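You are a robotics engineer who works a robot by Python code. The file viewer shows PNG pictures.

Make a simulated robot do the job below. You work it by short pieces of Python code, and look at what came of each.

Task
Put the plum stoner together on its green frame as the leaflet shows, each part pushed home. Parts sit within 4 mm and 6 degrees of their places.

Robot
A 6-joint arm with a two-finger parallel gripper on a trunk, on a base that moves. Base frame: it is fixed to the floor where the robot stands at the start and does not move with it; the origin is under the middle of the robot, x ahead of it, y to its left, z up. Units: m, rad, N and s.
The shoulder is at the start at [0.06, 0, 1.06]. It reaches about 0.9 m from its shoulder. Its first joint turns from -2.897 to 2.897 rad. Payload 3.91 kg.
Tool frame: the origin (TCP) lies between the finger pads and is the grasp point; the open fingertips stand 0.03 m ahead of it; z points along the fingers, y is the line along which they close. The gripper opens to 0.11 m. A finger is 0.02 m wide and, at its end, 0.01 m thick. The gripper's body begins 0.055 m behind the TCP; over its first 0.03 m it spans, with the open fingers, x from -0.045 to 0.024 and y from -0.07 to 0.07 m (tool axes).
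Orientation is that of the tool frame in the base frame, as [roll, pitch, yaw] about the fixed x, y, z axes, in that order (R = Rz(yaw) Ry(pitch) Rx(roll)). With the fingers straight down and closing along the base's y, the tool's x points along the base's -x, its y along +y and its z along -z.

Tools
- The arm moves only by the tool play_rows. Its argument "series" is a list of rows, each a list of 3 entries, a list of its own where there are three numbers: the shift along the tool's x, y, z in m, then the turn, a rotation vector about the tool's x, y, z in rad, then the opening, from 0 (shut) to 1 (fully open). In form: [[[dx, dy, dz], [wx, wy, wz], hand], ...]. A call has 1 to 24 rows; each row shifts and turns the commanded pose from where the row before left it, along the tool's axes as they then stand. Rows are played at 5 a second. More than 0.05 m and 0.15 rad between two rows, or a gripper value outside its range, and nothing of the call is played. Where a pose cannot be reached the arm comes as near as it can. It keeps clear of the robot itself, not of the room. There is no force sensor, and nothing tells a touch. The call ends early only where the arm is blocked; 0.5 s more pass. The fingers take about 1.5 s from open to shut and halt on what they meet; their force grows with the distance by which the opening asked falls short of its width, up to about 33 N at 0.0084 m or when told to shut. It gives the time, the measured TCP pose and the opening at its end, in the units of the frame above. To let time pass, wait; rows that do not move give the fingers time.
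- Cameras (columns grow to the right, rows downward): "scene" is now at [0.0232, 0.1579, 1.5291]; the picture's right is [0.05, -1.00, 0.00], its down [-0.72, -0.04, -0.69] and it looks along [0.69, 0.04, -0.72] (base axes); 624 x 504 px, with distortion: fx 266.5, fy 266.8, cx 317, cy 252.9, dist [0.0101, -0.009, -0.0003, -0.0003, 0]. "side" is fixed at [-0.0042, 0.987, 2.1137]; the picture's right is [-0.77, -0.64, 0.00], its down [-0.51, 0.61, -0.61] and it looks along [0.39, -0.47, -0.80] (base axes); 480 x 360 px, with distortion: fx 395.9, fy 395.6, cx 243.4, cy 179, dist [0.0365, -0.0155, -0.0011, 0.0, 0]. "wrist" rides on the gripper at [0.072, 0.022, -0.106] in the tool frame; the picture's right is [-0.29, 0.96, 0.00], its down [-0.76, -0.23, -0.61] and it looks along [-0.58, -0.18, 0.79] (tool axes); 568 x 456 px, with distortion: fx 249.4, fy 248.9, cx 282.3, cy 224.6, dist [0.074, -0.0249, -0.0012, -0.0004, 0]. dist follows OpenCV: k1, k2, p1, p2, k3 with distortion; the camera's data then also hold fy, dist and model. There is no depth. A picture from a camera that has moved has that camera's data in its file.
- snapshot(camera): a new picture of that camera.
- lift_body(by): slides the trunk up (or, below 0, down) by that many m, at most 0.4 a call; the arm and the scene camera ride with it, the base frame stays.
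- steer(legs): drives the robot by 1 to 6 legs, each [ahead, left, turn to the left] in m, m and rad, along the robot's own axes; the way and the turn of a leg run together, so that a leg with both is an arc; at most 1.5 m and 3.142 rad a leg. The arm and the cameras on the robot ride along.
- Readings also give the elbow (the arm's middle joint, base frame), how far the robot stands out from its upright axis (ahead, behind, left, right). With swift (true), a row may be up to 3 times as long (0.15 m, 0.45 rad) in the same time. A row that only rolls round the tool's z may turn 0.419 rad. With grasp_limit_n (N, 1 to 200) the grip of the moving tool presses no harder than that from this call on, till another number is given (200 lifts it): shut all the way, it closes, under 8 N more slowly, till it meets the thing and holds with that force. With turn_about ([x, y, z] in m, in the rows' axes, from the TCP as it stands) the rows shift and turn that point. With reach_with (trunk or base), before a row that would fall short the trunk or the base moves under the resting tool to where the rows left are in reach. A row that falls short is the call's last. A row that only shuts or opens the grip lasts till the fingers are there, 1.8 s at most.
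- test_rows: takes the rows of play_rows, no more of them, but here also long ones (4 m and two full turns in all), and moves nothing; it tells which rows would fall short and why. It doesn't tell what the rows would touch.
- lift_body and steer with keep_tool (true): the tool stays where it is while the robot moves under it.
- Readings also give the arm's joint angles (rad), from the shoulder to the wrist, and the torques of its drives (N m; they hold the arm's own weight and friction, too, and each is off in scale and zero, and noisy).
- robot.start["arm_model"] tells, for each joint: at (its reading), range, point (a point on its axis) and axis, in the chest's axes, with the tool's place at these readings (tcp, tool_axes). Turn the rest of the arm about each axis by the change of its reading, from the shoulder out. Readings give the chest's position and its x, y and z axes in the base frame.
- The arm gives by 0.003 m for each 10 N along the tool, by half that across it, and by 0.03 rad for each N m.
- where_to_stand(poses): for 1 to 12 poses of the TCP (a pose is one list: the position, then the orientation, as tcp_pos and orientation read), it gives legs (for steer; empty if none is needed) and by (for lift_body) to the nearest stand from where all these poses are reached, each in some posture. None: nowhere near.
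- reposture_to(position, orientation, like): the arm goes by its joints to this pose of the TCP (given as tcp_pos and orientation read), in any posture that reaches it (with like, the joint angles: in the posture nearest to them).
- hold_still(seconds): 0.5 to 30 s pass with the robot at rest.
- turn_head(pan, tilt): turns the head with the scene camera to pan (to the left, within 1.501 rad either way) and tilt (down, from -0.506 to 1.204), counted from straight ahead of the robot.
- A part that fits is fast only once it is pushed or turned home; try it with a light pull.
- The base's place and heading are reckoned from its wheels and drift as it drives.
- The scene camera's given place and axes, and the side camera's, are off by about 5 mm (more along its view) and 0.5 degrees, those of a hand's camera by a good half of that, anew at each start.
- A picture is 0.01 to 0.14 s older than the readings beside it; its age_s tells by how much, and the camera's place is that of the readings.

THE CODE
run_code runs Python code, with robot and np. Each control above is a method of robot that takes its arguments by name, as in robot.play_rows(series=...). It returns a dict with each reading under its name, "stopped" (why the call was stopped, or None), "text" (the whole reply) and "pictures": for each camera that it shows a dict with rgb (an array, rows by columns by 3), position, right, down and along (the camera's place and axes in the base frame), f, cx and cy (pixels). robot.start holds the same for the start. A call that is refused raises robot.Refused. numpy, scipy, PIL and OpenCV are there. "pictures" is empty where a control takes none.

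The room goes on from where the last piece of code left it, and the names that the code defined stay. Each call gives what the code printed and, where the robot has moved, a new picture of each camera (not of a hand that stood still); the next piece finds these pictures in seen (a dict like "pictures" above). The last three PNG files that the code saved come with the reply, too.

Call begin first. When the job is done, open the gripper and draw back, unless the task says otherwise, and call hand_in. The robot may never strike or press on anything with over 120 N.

Request:
begin()

```text
The code runs in /workdir/runs/start0.
time: 0.0
tcp_pos: [0.3963, 0.0294, 1.2103]
orientation: [3.141, 0.0, 3.141]
opening: 0.1101
joint angles: [-0.084, 0.084, 0.0, 1.429, 0.0, 1.63, 0.084]
joint torques: [0.18, -10.91, -0.13, -8.23, 0.06, 0.0, -0.08]
elbow: [0.0597, -0.0012, 1.4261]
trunk travel left (down, up): [-0.5, 0.09]
robot x, y, heading: [0.0004, 0.0007, 0.005]
stands out: [0.442, 0.296, 0.296, 0.296]
chest position: [0.001, 0.0007, 1.0593]
chest axes: [[1.0, 0.0, -0.0002], [0.0, 1.0, -0.0005], [0.0002, 0.0005, 1.0]]
head pan, tilt: [0.052, 0.803]
at 0 s; pictures: scene, wrist, side
```

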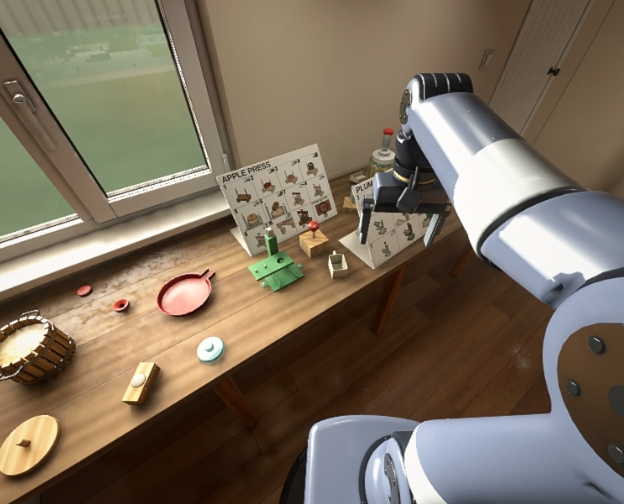

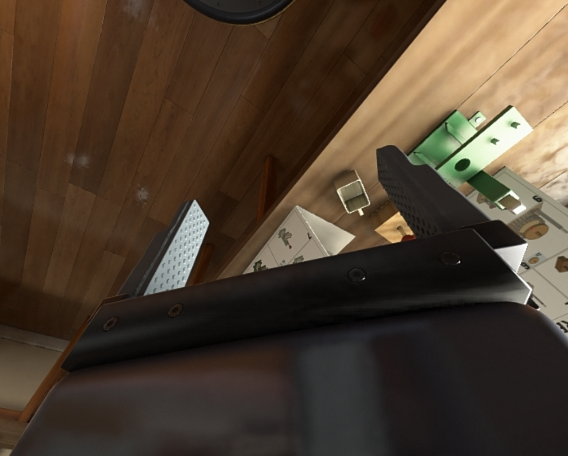

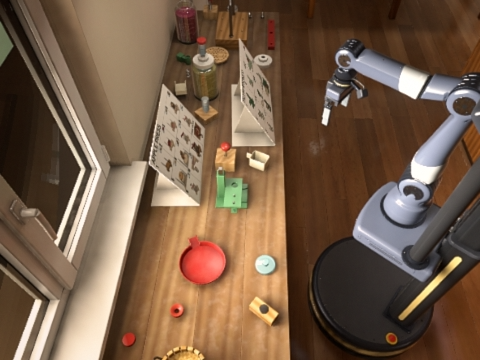

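```python
import numpy as np, cv2
from PIL import Image
for k,v in robot.start.items():
    if k=='pictures':
        for c,p in v.items():
            print(c,{kk:(vv if kk!='rgb' else vv.shape) for kk,vv in p.items()})
    elif k!='text': print(k,v)
print([m for m in dir(robot) if not m.startswith('_')])
def crop(p,x0,y0,x1,y1,s,name):
    im=p['rgb'] if isinstance(p,dict) else p
    c=cv2.resize(np.ascontiguousarray(im[y0:y1,x0:x1]),None,fx=s,fy=s,interpolation=cv2.INTER_CUBIC)
    Image.fromarray(c).save(name)
P=robot.start['pictures']
crop(P['scene'],200,110,460,310,4,'a.png')
crop(P['side'],130,0,310,230,4,'b.png')
```

```text
stopped None
time 0.0
tcp_pos [0.3963, 0.0294, 1.2103]
orientation [3.141, 0.0, 3.141]
opening 0.1101
joint angles [-0.084, 0.084, 0.0, 1.429, 0.0, 1.63, 0.084]
joint torques [0.18, -10.91, -0.13, -8.23, 0.06, 0.0, -0.08]
elbow [0.0597, -0.0012, 1.4261]
trunk travel left (down, up) [-0.5, 0.09]
robot x, y, heading [0.0004, 0.0007, 0.005]
stands out [0.442, 0.296, 0.296, 0.296]
chest position [0.001, 0.0007, 1.0593]
chest axes [[1.0, 0.0, -0.0002], [0.0, 1.0, -0.0005], [0.0002, 0.0005, 1.0]]
head pan, tilt [0.052, 0.803]
scene {'position': array([0.0232, 0.1579, 1.5291]), 'right': array([ 5.200e-02, -9.986e-01,  5.000e-04]), 'down': array([-0.719 , -0.0378, -0.694 ]), 'along': array([ 0.6931,  0.0358, -0.72  ]), 'f': 266.5, 'cx': 317.0, 'cy': 252.9, 'fy': 266.8, 'dist': array([ 0.0101, -0.009 , -0.0003, -0.0003,  0.    ]), 'model': 'radial', 'age_s': 0.118, 'rgb': (504, 624, 3)}
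wrist {'position': array([0.3252, 0.051 , 1.3156]), 'right': array([ 0.2892,  0.9573, -0.0012]), 'down': array([ 0.7598, -0.2288,  0.6087]), 'along': array([ 0.5824, -0.1769, -0.7934]), 'f': 249.4, 'cx': 282.3, 'cy': 224.6, 'fy': 248.9, 'dist': array([ 0.074 , -0.0249, -0.0012, -0.0004,  0.    ]), 'model': 'radial', 'age_s': 0.135, 'rgb': (456, 568, 3)}
side {'position': array([-0.0042,  0.987 ,  2.1137]), 'right': array([-0.7677, -0.6409,  0.    ]), 'down': array([-0.5097,  0.6105, -0.6063]), 'along': array([ 0.3885, -0.4654, -0.7953]), 'f': 395.9, 'cx': 243.4, 'cy': 179.0, 'fy': 395.6, 'dist': array([ 0.0365, -0.0155, -0.0011,  0.    ,  0.    ]), 'model': 'radial', 'age_s': 0.135, 'rgb': (360, 480, 3)}
arm_model {'at': [-0.08343, 0.08343, 0.0, 1.42873, 0.0, 1.62926, 0.08343], 'range': [[-2.86234, 2.86234], [-1.46608, 2.05949], [0.0, 0.0], [0.03491, 2.6529], [-2.86234, 2.86234], [-2.00713, 2.00713], [-3.00197, 3.00197]], 'point': [[0.0598, -0.0004, -0.1655], [0.0597, -0.0005, 0.0002], [0.0688, 0.0002, 0.109], [0.0601, -0.0007, 0.3654], [0.1688, 0.0084, 0.3418], [0.3961, 0.0274, 0.3552], [0.3961, 0.0275, 0.2852]], 'axis': [[0.0002, 0.0005, -1.0], [-0.0834, 0.9965, 0.0005], [0.0, 0.0, 0.0], [-0.0834, 0.9965, 0.0005], [0.9948, 0.0832, 0.0588], [-0.0834, 0.9965, 0.0004], [0.0003, 0.0004, -1.0]], 'slides': [False, False, False, False, False, False, False], 'tcp': [0.3962, 0.0275, 0.1502], 'tool_axes': [[-1.0, -0.0001, -0.0003], [-0.0001, 1.0, 0.0004], [0.0003, 0.0004, -1.0]]}
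['Refused', 'start']
at 0 s; pictures: a.png, b.png
```

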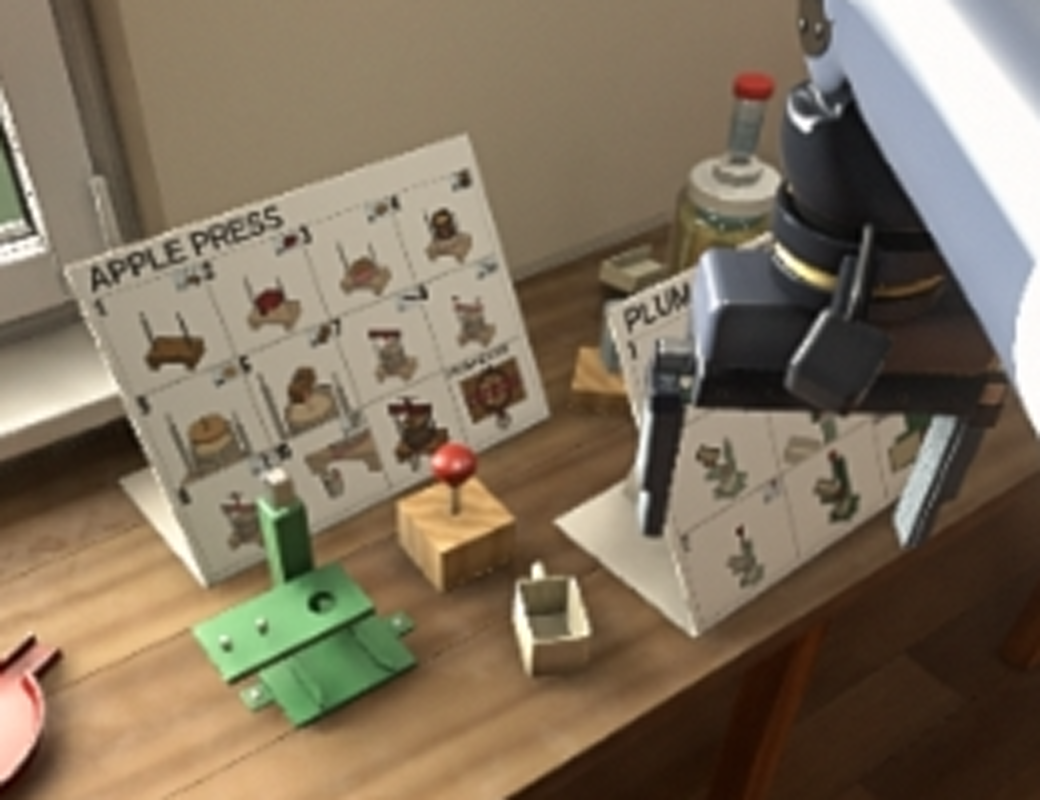

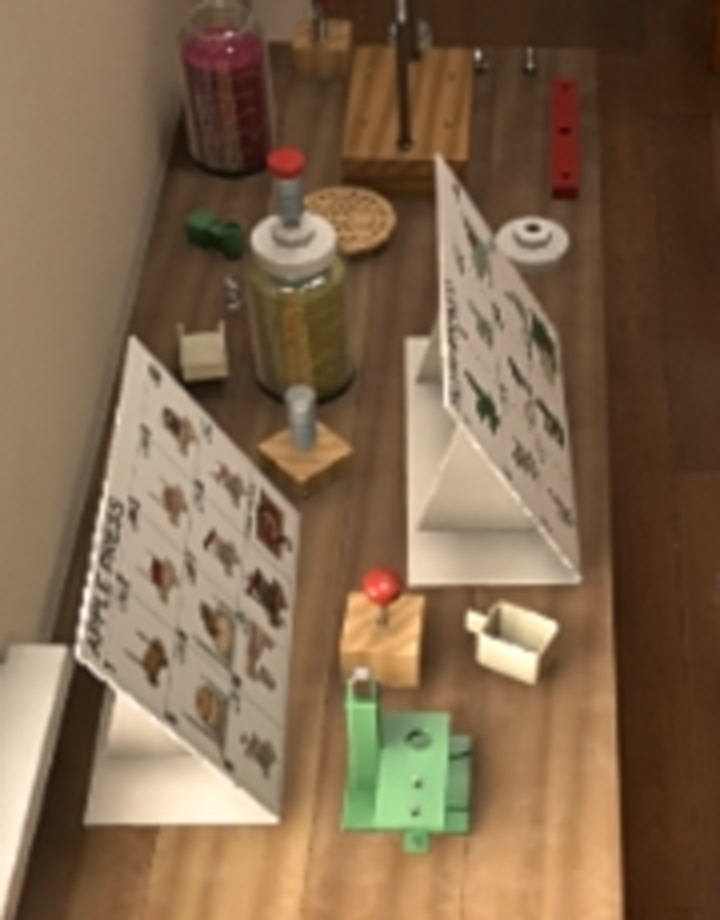

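```python
from scipy.spatial.transform import Rotation as Rot
def K(p): return np.array([[p['f'],0,p['cx']],[0,p.get('fy',p['f']),p['cy']],[0,0,1.]])
def Rc(p):
    M=np.stack([p['right'],p['down'],p['along']],1); u,s,vt=np.linalg.svd(M); return u@vt
def ray(p,u,v):
    xy=cv2.undistortPointsIter(np.array([[[u,v]]],float),K(p),np.array(p['dist'],float),None,None,(3,50,1e-9))[0,0]
    d=Rc(p)@np.array([xy[0],xy[1],1.]); return np.array(p['position']),d/np.linalg.norm(d)
def proj(p,X):
    X=np.atleast_2d(np.array(X,float)); Xc=(X-p['position'])@Rc(p)
    uv,_=cv2.projectPoints(Xc,np.zeros(3),np.zeros(3),K(p),np.array(p['dist'],float)); return uv[:,0].squeeze()
def tri(obs):
    A=np.zeros((3,3));b=np.zeros(3)
    for p,u,v in obs:
        o,d=ray(p,u,v); M=np.eye(3)-np.outer(d,d); A+=M; b+=M@o
    X=np.linalg.solve(A,b)
    return X,[np.round(proj(p,X)-[u,v],1).tolist() for p,u,v in obs]
def onz(p,u,v,z):
    o,d=ray(p,u,v); return o+d*(z-o[2])/d[2]
np.set_printoptions(precision=4,suppress=True,linewidth=160)
S=P['scene'];D=P['side'];W=P['wrist']
def sc(x,y): return (S,200+(x+.5)/4-.5,110+(y+.5)/4-.5)
def sd(x,y): return (D,130+(x+.5)/4-.5,(y+.5)/4-.5)
for n,a,b in [('plumleaf front left',(696,634),(580,582)),('plum back left',(556,522),(409,583)),('plum top left',(608,307),(445,405)),('apple fl',(208,585),(279,822)),('apple bl',(120,481),(86,824)),('apple fr',(549,415),(301,514)),('apple tl',(66,268),(78,660)),('apple tr',(465,134),(133,338)),('knob',(453,464),(381,586)),('cap',(753,86),(286,160)),('post top',(278,480),(361,677)),('hole',(320,601),(418,738))]:
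    print(n,*tri([sc(*a),sd(*b)]))
```

```text
plumleaf front left [ 0.6485 -0.01    0.8109] [[-0.2, 0.4], [-0.1, -0.3]]
plum back left [0.7927 0.112  0.8076] [[0.1, -0.1], [0.0, 0.1]]
plum top left [0.7595 0.0876 1.0699] [[-0.2, 0.3], [0.0, -0.2]]
apple fl [0.6838 0.4343 0.8116] [[-0.2, 0.4], [-0.1, -0.4]]
apple bl [0.8278 0.5572 0.8088] [[-0.0, 0.1], [-0.0, -0.1]]
apple fr [0.9483 0.1193 0.8196] [[0.1, -0.2], [0.0, 0.2]]
apple tl [0.7954 0.532  1.0677] [[-0.3, 0.6], [-0.1, -0.6]]
apple tr [1.0619 0.2162 1.0719] [[0.0, -0.0], [-0.0, 0.0]]
knob [0.7425 0.2092 0.9205] [[0.1, -0.2], [0.0, 0.2]]
cap [ 1.1157 -0.0674  1.1047] [[0.4, -0.6], [-0.1, 0.6]]
post top [0.6481 0.3409 0.9766] [[-0.0, 0.1], [-0.0, -0.1]]
hole [0.607  0.3103 0.8843] [[0.1, -0.3], [0.1, 0.2]]
at 0 s; pictures: none, as the robot has not moved
```

```python
r=robot.turn_head(pan=-1.2,tilt=0.8)
print(r['text'])
p=robot.snapshot(camera='scene')['pictures']['scene']; Image.fromarray(p['rgb']).save('a.png')
r=robot.turn_head(pan=1.0,tilt=0.8)
p=robot.snapshot(camera='scene')['pictures']['scene']; Image.fromarray(p['rgb']).save('b.png')
r=robot.turn_head(pan=0.0,tilt=0.8)
```

```text
time: 1.8
tcp_pos: [0.3964, 0.029, 1.21]
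orientation: [-3.14, 0.0, 3.141]
opening: 0.1101
joint angles: [-0.082, 0.084, 0.0, 1.429, 0.0, 1.628, 0.082]
joint torques: [0.48, -11.03, -0.25, -8.15, 0.05, 0.01, -0.08]
elbow: [0.0615, 0.0001, 1.4246]
trunk travel left (down, up): [-0.5, 0.09]
robot x, y, heading: [0.0004, 0.0007, 0.005]
stands out: [0.442, 0.296, 0.296, 0.296]
chest position: [0.0009, 0.0007, 1.0593]
chest axes: [[1.0, 0.0, -0.0002], [0.0, 1.0, -0.0005], [0.0002, 0.0005, 1.0]]
head pan, tilt: [-1.199, 0.799]
at 6 s; pictures: scene, wrist, side, a.png, b.png
```

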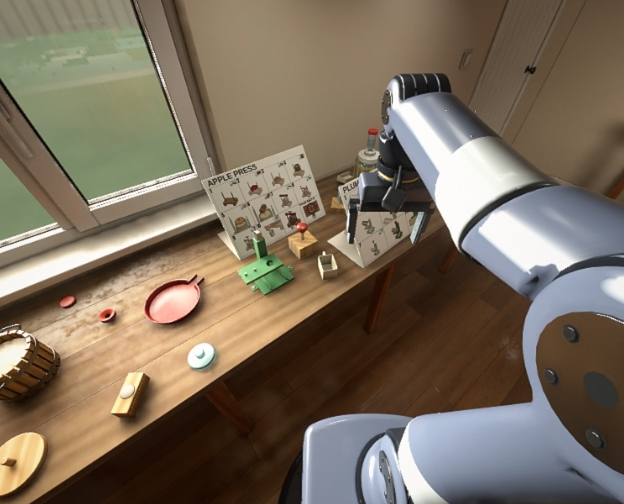

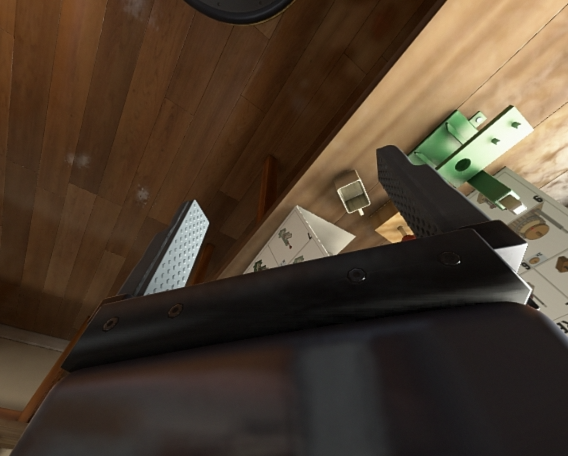

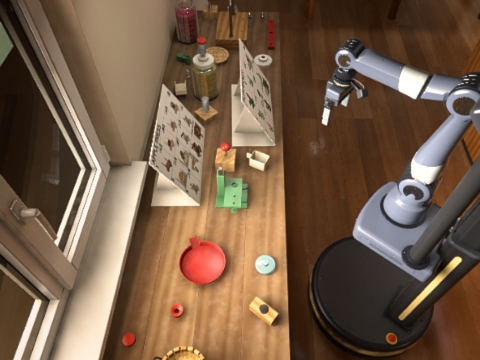

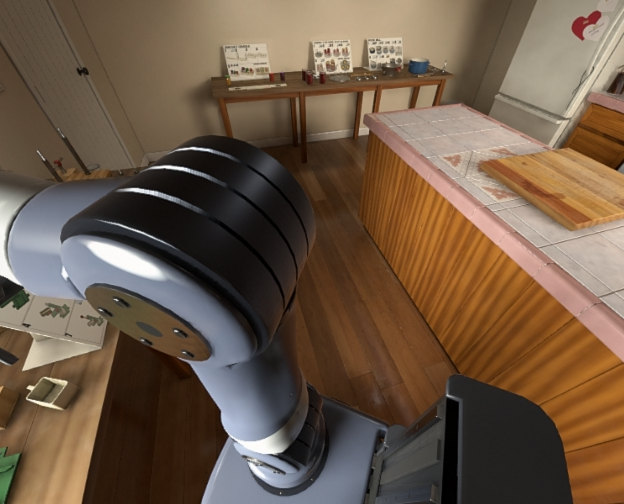

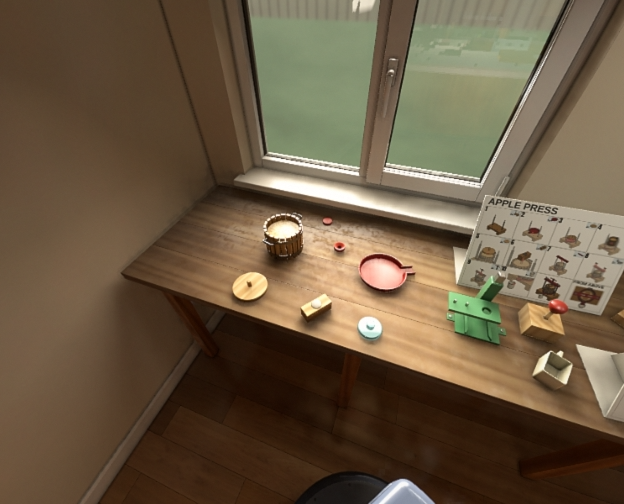

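```python
r=robot.steer(legs=[[0,0,0.692],[0,-0.55,0]])
print(r['text'])
```

```text
time: 11.1
tcp_pos: [0.6462, -0.1479, 1.209]
orientation: [-3.139, 0.0, -2.442]
opening: 0.1101
joint angles: [-0.082, 0.084, 0.0, 1.429, 0.0, 1.628, 0.082]
joint torques: [0.01, -10.82, -0.15, -8.32, -0.02, 0.02, -0.05]
elbow: [0.4037, -0.3869, 1.4254]
trunk travel left (down, up): [-0.5, 0.09]
robot x, y, heading: [0.3627, -0.4243, 0.703]
stands out: [0.442, 0.296, 0.296, 0.296]
chest position: [0.3597, -0.4246, 1.0588]
chest axes: [[0.7655, 0.6434, -0.0002], [-0.6434, 0.7655, -0.0008], [-0.0003, 0.0008, 1.0]]
head pan, tilt: [0.002, 0.799]
at 11 s; pictures: scene, wrist, side
```

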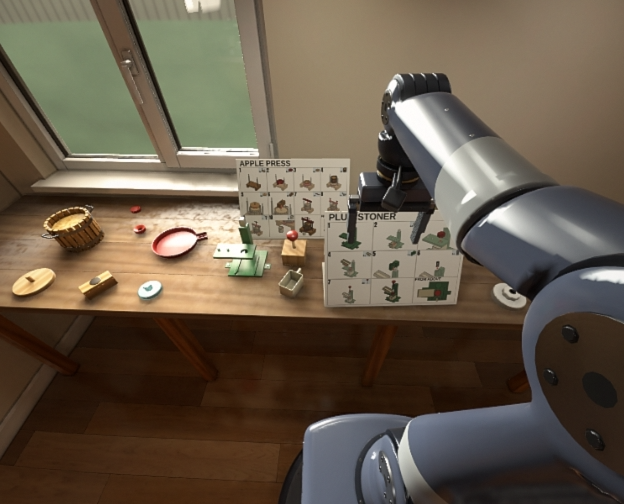

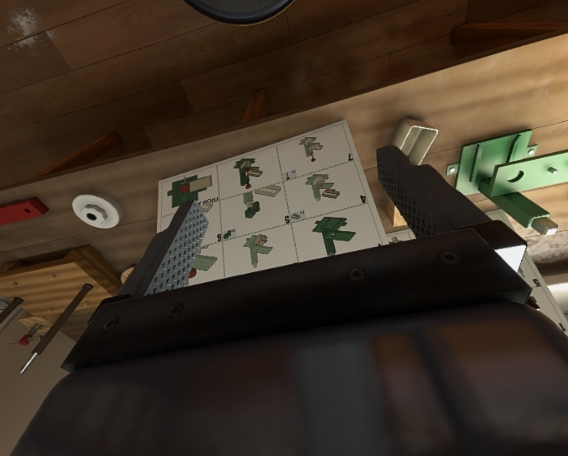

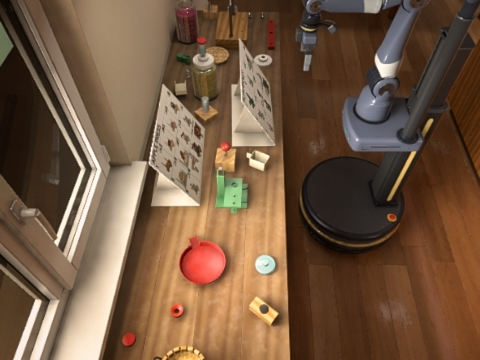

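```python
TH=0.698
B=Rot.from_euler('z',TH).as_matrix()   # bench frame (n,t,z) -> base
def b2w(x): return B@np.array(x,float)
def w2b(x): return B.T@np.array(x,float)
R0=np.diag([-1.,1,-1])
def Rz(a): return Rot.from_euler('z',a,degrees=True).as_matrix()
def Ry(a): return Rot.from_euler('y',a,degrees=True).as_matrix()
def Rx(a): return Rot.from_euler('x',a,degrees=True).as_matrix()
def ori(yaw=0,pitch=0,roll=0):  # bench frame; pitch>0: fingers lean forward
    return Rz(yaw)@Ry(-pitch)@Rx(roll)@R0
ST={'r':r,'hand':1.0}
def cur():
    r=ST['r']; return w2b(r['tcp_pos']), B.T@Rot.from_euler('xyz',r['orientation']).as_matrix()
def mkrows(p0,Ra,wps,hand,step=0.03,rstep=0.12):
    rows=[]
    for p1,R1 in wps:
        p1=np.array(p1,float)
        rv=Rot.from_matrix(Ra.T@R1).as_rotvec()
        n=int(max(1,np.ceil(np.linalg.norm(p1-p0)/step),np.ceil(np.linalg.norm(rv)/rstep)))
        Rk=Ra
        for i in range(n):
            rows.append([(Rk.T@((p1-p0)/n)).tolist(),(rv/n).tolist(),hand]); Rk=Rk@Rot.from_rotvec(rv/n).as_matrix()
        p0,Ra=p1,R1
    return rows
def rep(r):
    p,R=cur(); print('tcp',p,'z',R[:,2],'y',R[:,1],'open',r['opening'],'stop',r['stopped'],'q',np.round(r['joint angles'],2))
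def play(rows,**kw):
    for i in range(0,len(rows),24):
        r=robot.play_rows(series=rows[i:i+24],**kw); ST['r']=r
        if r['stopped']: print('STOPPED',r['text']); break
    return r
def move(p,R=None,hand=None,step=0.03,rstep=0.12,quiet=False,**kw):
    p0,Ra=cur()
    if R is None: R=Ra
    if hand is not None: ST['hand']=hand
    r=play(mkrows(p0,Ra,[(p,R)],ST['hand'],step,rstep),**kw)
    if not quiet: rep(r)
    return r
def test(wps):
    p0,Ra=cur(); r=robot.test_rows(series=mkrows(p0,Ra,wps,ST['hand'],0.2,0.5)); print(r['text']); return r
def tob(p):
    q=dict(p)
    for k in ('position','right','down','along'): q[k]=w2b(p[k])
    return q
def snap(c='wrist'):
    r=robot.snapshot(camera=c); return tob(r['pictures'][c])
print(cur())
test([([0.36,-0.62,1.10],ori(0,45))])
```

```text
(array([ 0.4   , -0.5286,  1.209 ]), array([[-1.    , -0.0016,  0.    ],
       [-0.0016,  1.    , -0.0026],
       [ 0.    , -0.0026, -1.    ]]))
every row is in reach
at 11 s; pictures: scene, wrist, side
```

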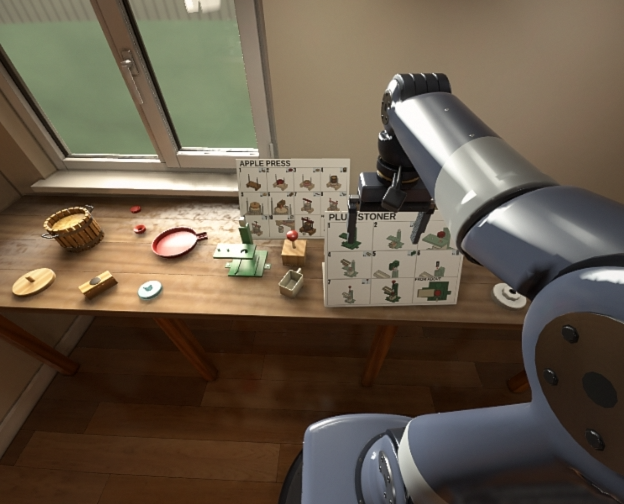

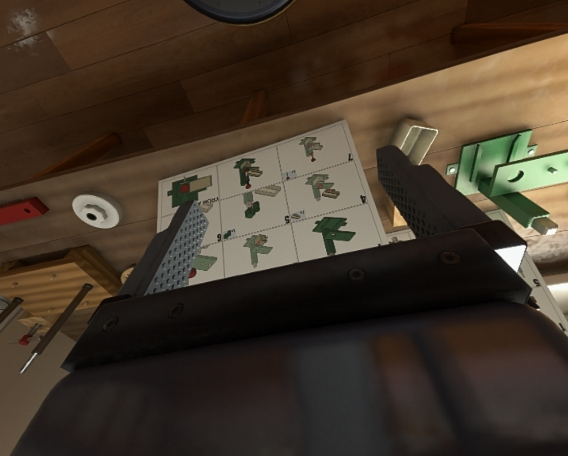

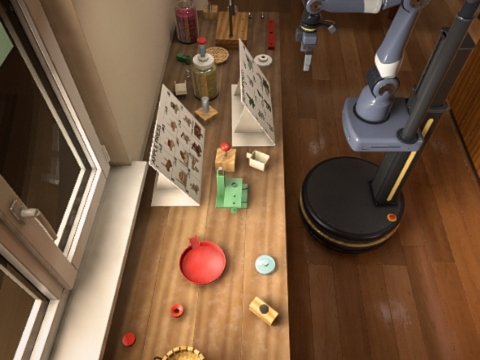

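```python
move([0.45,-0.64,1.07],ori(0,55))
LO=np.array([0.49,-0.424,0.811]); LU=np.array([0.495,0,0.869]); LR=np.array([0,-1.,0]); LM=np.array([-0.869,0,0.495])
def rect(p,O,ex,ey,x0,x1,y0,y1,res,name=None):
    xs=np.arange(x0,x1,res); ys=np.arange(y1,y0,-res)
    X,Y=np.meshgrid(xs,ys); Pw=np.array(O)+X[...,None]*np.array(ex)+Y[...,None]*np.array(ey)
    Xc=(Pw-p['position'])@Rc(p); x=Xc[...,0]/Xc[...,2]; y=Xc[...,1]/Xc[...,2]
    k1,k2,p1,p2,k3=p['dist']; r2=x*x+y*y; d=1+k1*r2+k2*r2*r2
    u=(x*d+2*p1*x*y+p2*(r2+2*x*x))*p['f']+p['cx']; v=(y*d+p1*(r2+2*y*y)+2*p2*x*y)*p['fy']+p['cy']
    u[(r2>2.6)|(Xc[...,2]<0)]=-50
    im=cv2.remap(p['rgb'],u.astype(np.float32),v.astype(np.float32),cv2.INTER_CUBIC)
    if name: Image.fromarray(im).save(name)
    return im
w=snap(); _=rect(w,LO,LR,LU,-0.02,0.45,-0.02,0.33,0.0004,'a.png')
```

```text
tcp [ 0.4477 -0.6404  1.0683] z [ 0.8186 -0.0007 -0.5743] y [0.0026 1.     0.0026] open 0.1101 stop None q [ 0.37  0.07  0.    2.2   1.76  0.3  -1.98]
at 14 s; pictures: scene, wrist, side, a.png
```

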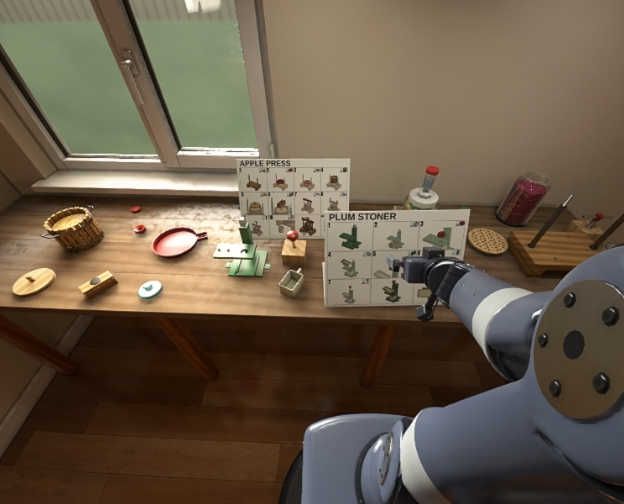

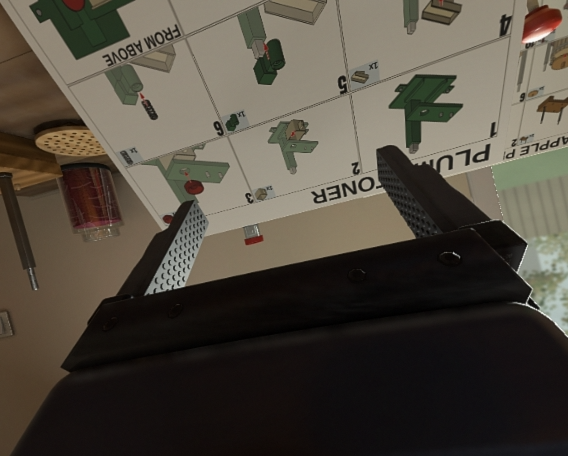

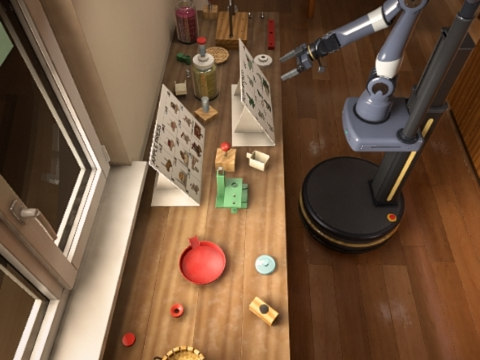

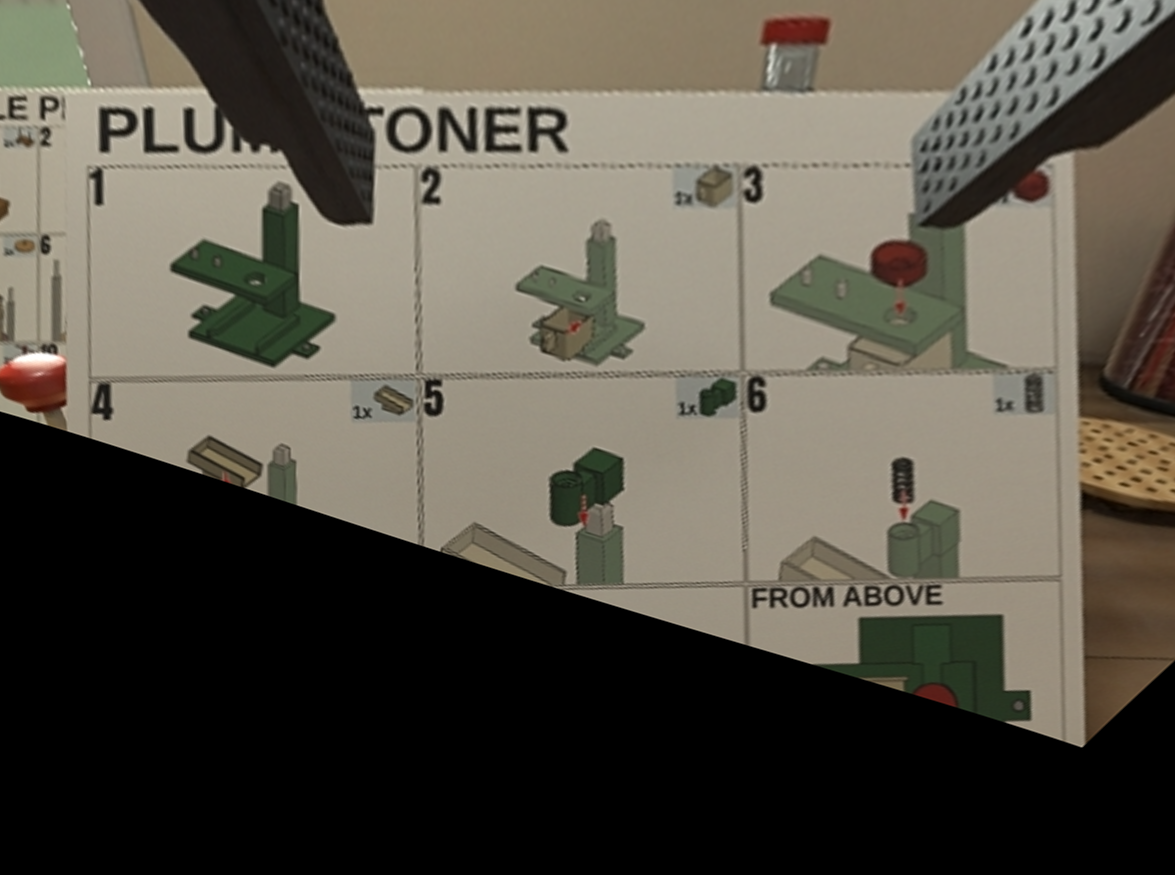

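```python
CAMT=np.array([0.072,0.022,-0.106])
def leafpose(x,y,d=0.19,pitch=35):
    C=LO+x*LR+y*LU; R=ori(0,pitch); cam=C+d*LM; p=cam-R@CAMT
    tip=p+R[:,2]*0.03
    return p,R,(tip-LO)@LM
for x,y in [(0.21,0.138),(0.08,0.138),(0.08,0.055),(0.21,0.055),(0.34,0.055),(0.34,0.138),(0.34,0.22),(0.21,0.22)]:
    print(leafpose(x,y,0.2)[0],leafpose(x,y,0.2)[2])
ims={}
for x,y in [(0.21,0.138),(0.08,0.138),(0.08,0.055),(0.21,0.055),(0.34,0.055),(0.34,0.138),(0.34,0.22),(0.21,0.22)]:
    p,R,_=leafpose(x,y,0.2); r=move(p,R)
    if r['stopped']: break
    w=snap(); ims[(x,y)]=rect(w,LO,LR,LU,x-0.075,x+0.075,y-0.05,y+0.05,0.00022)
L=list(ims.values()); h=min(i.shape[0] for i in L); wd=min(i.shape[1] for i in L); L=[i[:h,:wd] for i in L]
Image.fromarray(np.vstack([np.hstack(L[0:2]),np.hstack(L[2:4])])).save('a.png')
Image.fromarray(np.vstack([np.hstack(L[4:6]),np.hstack(L[6:8])])).save('b.png')
```

```text
[ 0.5043 -0.656   0.9844] 0.04629388590923073
[ 0.5043 -0.526   0.9844] 0.04629388590923073
[ 0.4632 -0.526   0.9123] 0.046293885909230656
[ 0.4632 -0.656   0.9123] 0.046293885909230656
[ 0.4632 -0.786   0.9123] 0.046293885909230656
[ 0.5043 -0.786   0.9844] 0.04629388590923073
[ 0.5449 -0.786   1.0556] 0.046293885909230635
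[ 0.5449 -0.656   1.0556] 0.046293885909230635
tcp [ 0.5065 -0.6541  0.9884] z [ 0.5712  0.0009 -0.8208] y [-0.0009  1.      0.0005] open 0.1101 stop None q [ 0.29  0.4   0.    1.92  0.62  0.29 -0.84]
tcp [ 0.5037 -0.5259  0.9811] z [ 0.5786 -0.0017 -0.8156] y [-0.0001  1.     -0.0021] open 0.1101 stop None q [-0.09  0.38  0.    1.98 -0.33  0.18  0.4 ]
tcp [ 0.4609 -0.5253  0.9151] z [ 0.5679 -0.0018 -0.8231] y [ 0.0013  1.     -0.0013] open 0.1101 stop None q [-0.11  0.5   0.    2.14 -2.61  0.12  2.7 ]
tcp [ 0.4625 -0.5439  0.916 ] z [ 0.5679 -0.0038 -0.8231] y [ 0.0024  1.     -0.003 ] open 0.1101 stop None q [-0.04  0.5   0.    2.14 -2.89  0.11  2.93]
tcp [ 0.4615 -0.5519  0.9164] z [ 0.5687 -0.0154 -0.8224] y [ 0.0097  0.9999 -0.012 ] open 0.1101 stop None q [-0.02  0.5   0.    2.14 -2.88  0.11  2.9 ]
tcp [ 0.4633 -0.5599  0.9172] z [ 0.5671 -0.0224 -0.8234] y [ 0.0089  0.9997 -0.0211] open 0.1101 stop None q [-0.    0.49  0.    2.14 -2.88  0.1   2.88]
tcp [ 0.4696 -0.5742  0.9294] z [ 0.5577 -0.0295 -0.8295] y [ 0.0188  0.9996 -0.0229] open 0.1101 stop None q [ 0.04  0.47  0.    2.11 -2.88  0.03  2.85]
tcp [ 0.5424 -0.6551  1.0553] z [ 0.5745 -0.0023 -0.8185] y [ 0.0009  1.     -0.0021] open 0.1101 stop None q [ 0.27  0.34  0.    1.73 -2.83 -0.49  2.64]
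at 23 s; pictures: scene, wrist, side, a.png, b.png
```

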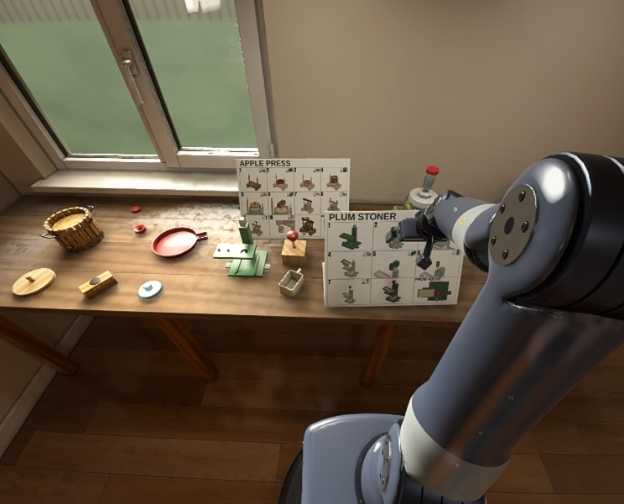

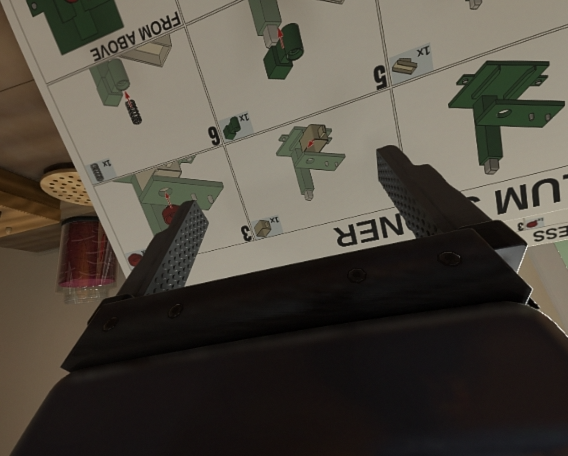

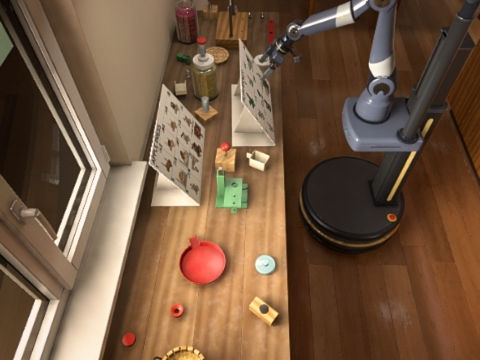

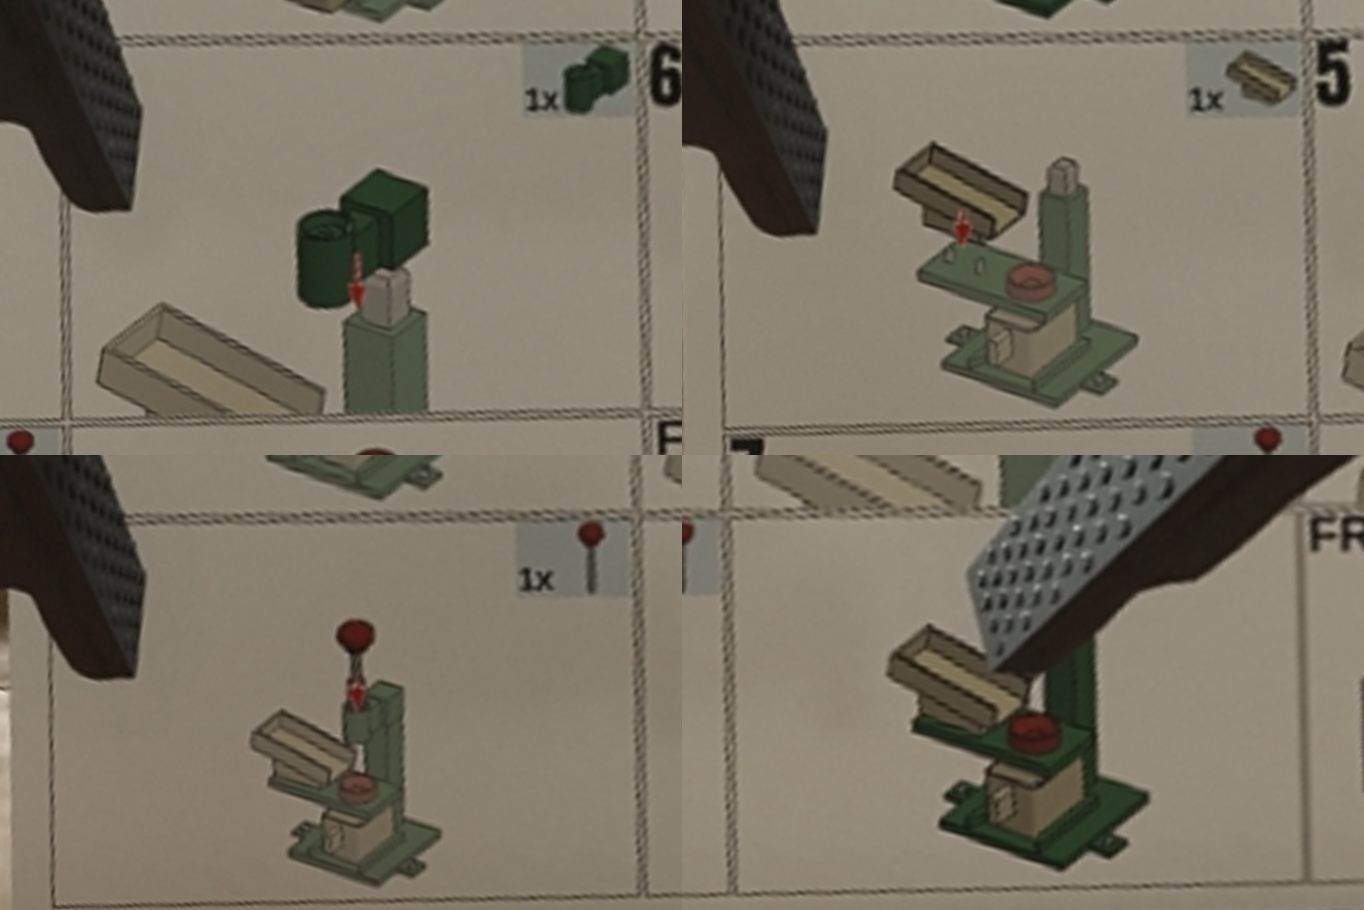

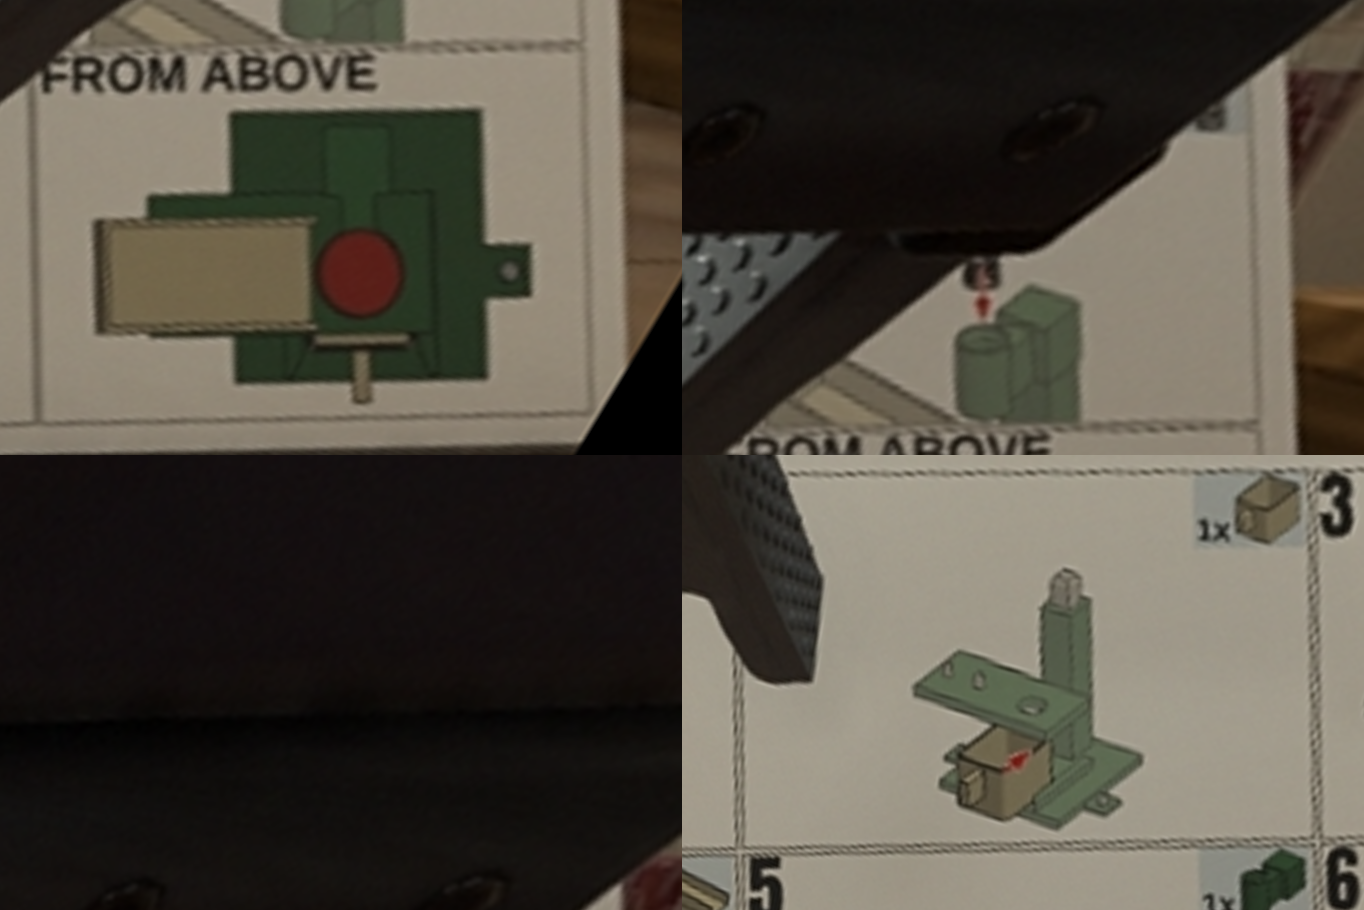

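```python
r=move([0.47,-0.655,1.17],ori(0,35))
def repo(p,R,like=None):
    kw={} if like is None else {'like':list(like)}
    r=robot.reposture_to(position=b2w(p).tolist(),orientation=Rot.from_matrix(B@R).as_euler('xyz').tolist(),**kw); ST['r']=r; rep(r); return r
r=repo([0.42,-0.64,1.2],ori(0,0),[0.2,0.1,0,1.45,0,1.6,-0.2])
print(r['text'])
```

```text
tcp [ 0.4695 -0.6554  1.1694] z [ 0.5769  0.0091 -0.8167] y [-0.007   1.      0.0062] open 0.1101 stop None q [ 0.34  0.03  0.    1.72 -2.87 -0.83  2.68]
tcp [ 0.419  -0.6394  1.2007] z [ 0.      0.0026 -1.    ] y [0.0034 1.     0.0026] open 0.1101 stop None q [ 0.23  0.16  0.    1.37  0.    1.61 -0.23]
time: 29.6
tcp_pos: [0.7319, -0.2206, 1.2007]
orientation: [3.139, 0.0, -2.447]
opening: 0.1101
joint angles: [0.232, 0.162, 0.0, 1.374, 0.002, 1.606, -0.229]
joint torques: [0.4, -12.14, -0.41, -8.57, 0.11, 0.06, -0.1]
elbow: [0.4307, -0.3715, 1.4225]
trunk travel left (down, up): [-0.5, 0.09]
robot x, y, heading: [0.3626, -0.4243, 0.703]
stands out: [0.463, 0.296, 0.296, 0.296]
chest position: [0.3599, -0.4249, 1.0588]
chest axes: [[0.7655, 0.6434, -0.0003], [-0.6434, 0.7655, -0.0004], [0.0, 0.0005, 1.0]]
head pan, tilt: [0.002, 0.799]
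at 30 s; pictures: scene, wrist, side
```

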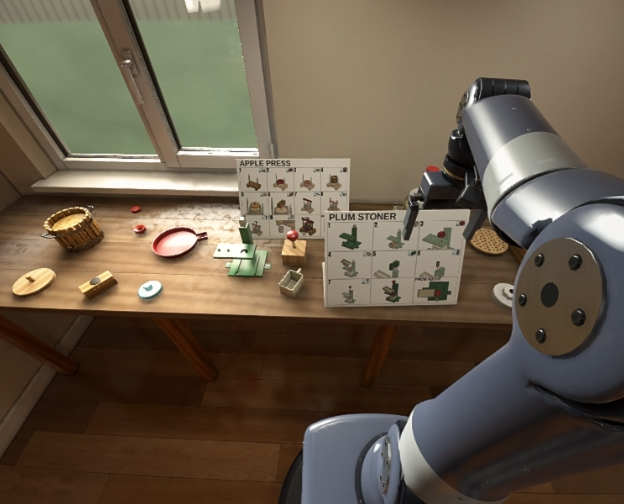

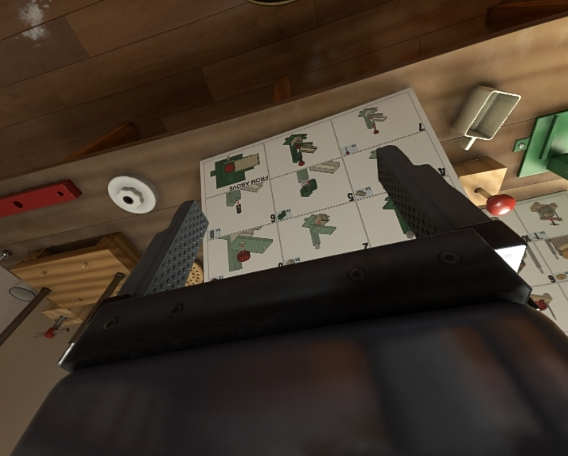

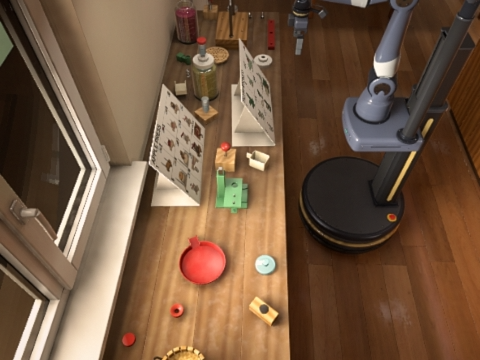

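```python
def play(rows,**kw):
    for i in range(0,len(rows),24):
        r=robot.play_rows(series=rows[i:i+24],**kw); ST['r']=r
        extra=[l for l in r['text'].split('\n') if l.split(':')[0] not in ('time','tcp_pos','orientation','opening','joint angles','joint torques','elbow','trunk travel left (down, up)','robot x, y, heading','stands out','chest position','chest axes','head pan, tilt')]
        r['extra']=extra
        if extra: print('NOTE',extra)
        if r['stopped'] or any('short' in e for e in extra): r['bad']=True; break
    return r
def lookpose(C,R,d,uv=(290,150)):
    dcam=np.array([(uv[0]-282.3)/249.4,(uv[1]-224.6)/249,1.]); dcam/=np.linalg.norm(dcam)
    dt=np.array([[-0.29,0.96,0],[-0.76,-0.23,-0.61],[-0.58,-0.18,0.79]]).T@dcam
    return np.array(C)-R@(dt*d+CAMT)
ims={}
for x,y in [(0.34,0.22),(0.34,0.138),(0.34,0.055),(0.21,0.055)]:
    R=ori(0,20); p=lookpose(LO+x*LR+y*LU,R,0.2,(290,170)); print(p,(p+R[:,2]*.03-LO)@LM, (p-R[:,2]*.055-R[:,0]*.045-LO)@LM)
    assert (p+R[:,2]*.03-LO)@LM>0.035
    r=move(p,R)
    if r.get('bad'): break
    w=snap(); ims[(x,y)]=rect(w,LO,LR,LU,x-0.075,x+0.075,y-0.05,y+0.05,0.00022)
L=list(ims.values()); h=min(i.shape[0] for i in L); wd=min(i.shape[1] for i in L); L=[i[:h,:wd] for i in L]
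Image.fromarray(np.clip(np.vstack([np.hstack(L[0:2]),np.hstack(L[2:4])])*1.5,0,255).astype(np.uint8)).save('a.png')
```

```text
[ 0.5636 -0.7665  1.0685] 0.0406079278001008 0.07628063146316473
NOTE ["joints allow a turn about the tool's z of: [3.491, -2.443]"]
tcp [ 0.5652 -0.7672  1.0687] z [ 0.3363  0.0021 -0.9417] y [-0.0048  1.      0.0006] open 0.1101 stop None q [ 0.46  0.56  0.    1.3   0.18  0.98 -0.54]
[ 0.523  -0.7665  0.9972] 0.04060792780010095 0.07628063146316481
NOTE ["joints allow a turn about the tool's z of: [3.665, -2.269]"]
tcp [ 0.5237 -0.7676  0.9976] z [ 0.3466 -0.0034 -0.938 ] y [ 0.0033  1.     -0.0024] open 0.1101 stop None q [ 0.5   0.56  0.    1.54  0.24  0.74 -0.65]
[ 0.482  -0.7665  0.9251] 0.04060792780010086 0.07628063146316479
NOTE ["joints allow a turn about the tool's z of: [3.84, -2.094]"]
tcp [ 0.4832 -0.7643  0.9229] z [ 0.3438  0.0017 -0.939 ] y [-0.0064  1.     -0.0006] open 0.1101 stop None q [ 0.54  0.62  0.    1.73  0.37  0.52 -0.84]
[ 0.482  -0.6365  0.9251] 0.04060792780010086 0.07628063146316479
NOTE ["joints allow a turn about the tool's z of: [3.316, -2.618]"]
tcp [ 0.4811 -0.6363  0.9253] z [ 0.3438 -0.0051 -0.939 ] y [ 0.0056  1.     -0.0034] open 0.1101 stop None q [ 0.23  0.52  0.    1.89  0.2   0.39 -0.39]
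at 37 s; pictures: scene, wrist, side, a.png
```

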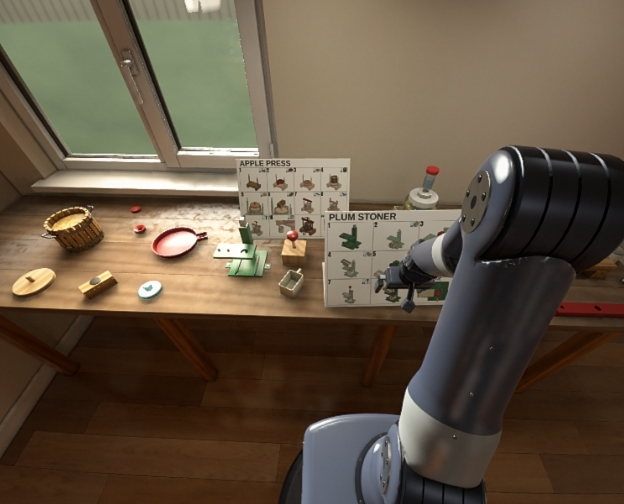

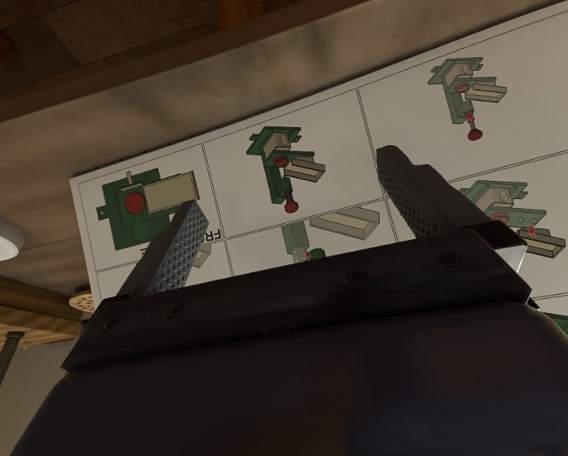

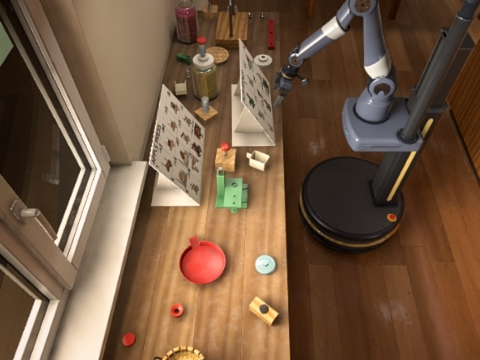

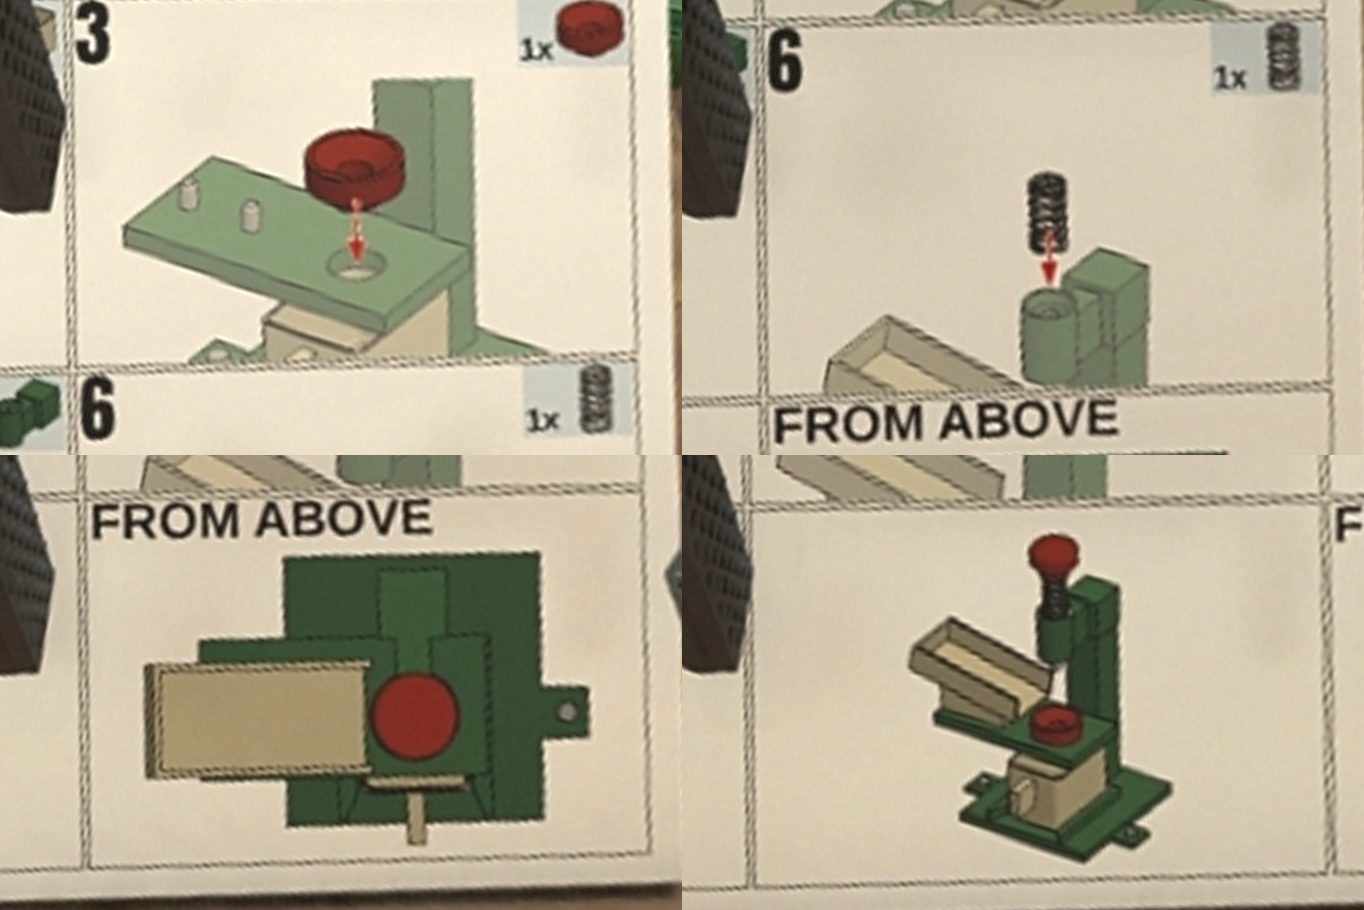

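```python
_play=play
def play(rows,**kw):
    for i in range(0,len(rows),24):
        r=robot.play_rows(series=rows[i:i+24],**kw); ST['r']=r
        extra=[l for l in r['text'].split('\n') if l.split(':')[0] not in ('time','tcp_pos','orientation','opening','joint angles','joint torques','elbow','trunk travel left (down, up)','robot x, y, heading','stands out','chest position','chest axes','head pan, tilt') and not l.startswith('joints allow')]
        r['extra']=extra
        if extra: print('NOTE',extra)
        if r['stopped'] or any('short' in e for e in extra): r['bad']=True; break
    return r
move([0.44,-0.64,1.0],ori(0,10))
move([0.44,-0.64,1.25],ori(0,0))
r=robot.lift_body(by=0.08); ST['r']=r; rep(r)
r=robot.steer(legs=[[0.11,0,0]]); ST['r']=r; rep(r); print(r['text'])
test([([0.80,-0.66,1.25],ori(0,0))])
```

```text
tcp [ 0.4412 -0.6398  1.0011] z [ 0.1731  0.0032 -0.9849] y [-0.004   1.      0.0026] open 0.1101 stop None q [ 0.24  0.33  0.    1.83  0.06  0.82 -0.28]
tcp [ 0.4396 -0.6404  1.252 ] z [-0.006  -0.0006 -1.    ] y [ 0.0034  1.     -0.0006] open 0.1101 stop None q [ 0.22  0.22  0.    1.15 -0.    1.77 -0.22]
tcp [ 0.4396 -0.6412  1.3303] z [-0.006  -0.0006 -1.    ] y [ 0.0034  1.     -0.0006] open 0.1101 stop None q [ 0.22  0.22  0.    1.16 -0.    1.77 -0.22]
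tcp [ 0.5517 -0.6407  1.3321] z [-0.006  -0.0006 -1.    ] y [ 0.0034  1.     -0.0006] open 0.1101 stop None q [ 0.22  0.22  0.    1.16 -0.    1.77 -0.22]
time: 43.2
tcp_pos: [0.8345, -0.1363, 1.3321]
orientation: [-3.141, -0.006, -2.447]
opening: 0.1101
joint angles: [0.222, 0.223, 0.0, 1.155, -0.002, 1.766, -0.218]
joint torques: [0.15, -14.44, -0.22, -8.66, 0.05, 0.05, -0.08]
elbow: [0.5357, -0.2897, 1.5035]
trunk travel left (down, up): [-0.58, 0.01]
robot x, y, heading: [0.4415, -0.3553, 0.699]
stands out: [0.484, 0.296, 0.296, 0.296]
chest position: [0.4446, -0.3526, 1.1405]
chest axes: [[0.7654, 0.6435, -0.0006], [-0.6435, 0.7654, -0.0003], [0.0003, 0.0006, 1.0]]
head pan, tilt: [0.002, 0.799]
would fall short: row 2 (row 2: joint 3, 5 at its end (1 is at the shoulder); short by 0.01 m and 0.0 rad; no clear posture reaches the last pose from here; it does with the base 0.1 m ahead and 0.0 to the left; it does with the tool turned by [0.524, -0.052, 0.0] rad about the base axes; with reach_with the robot looks for a place from which the rows are in reach)
at 43 s; pictures: scene, wrist, side
```

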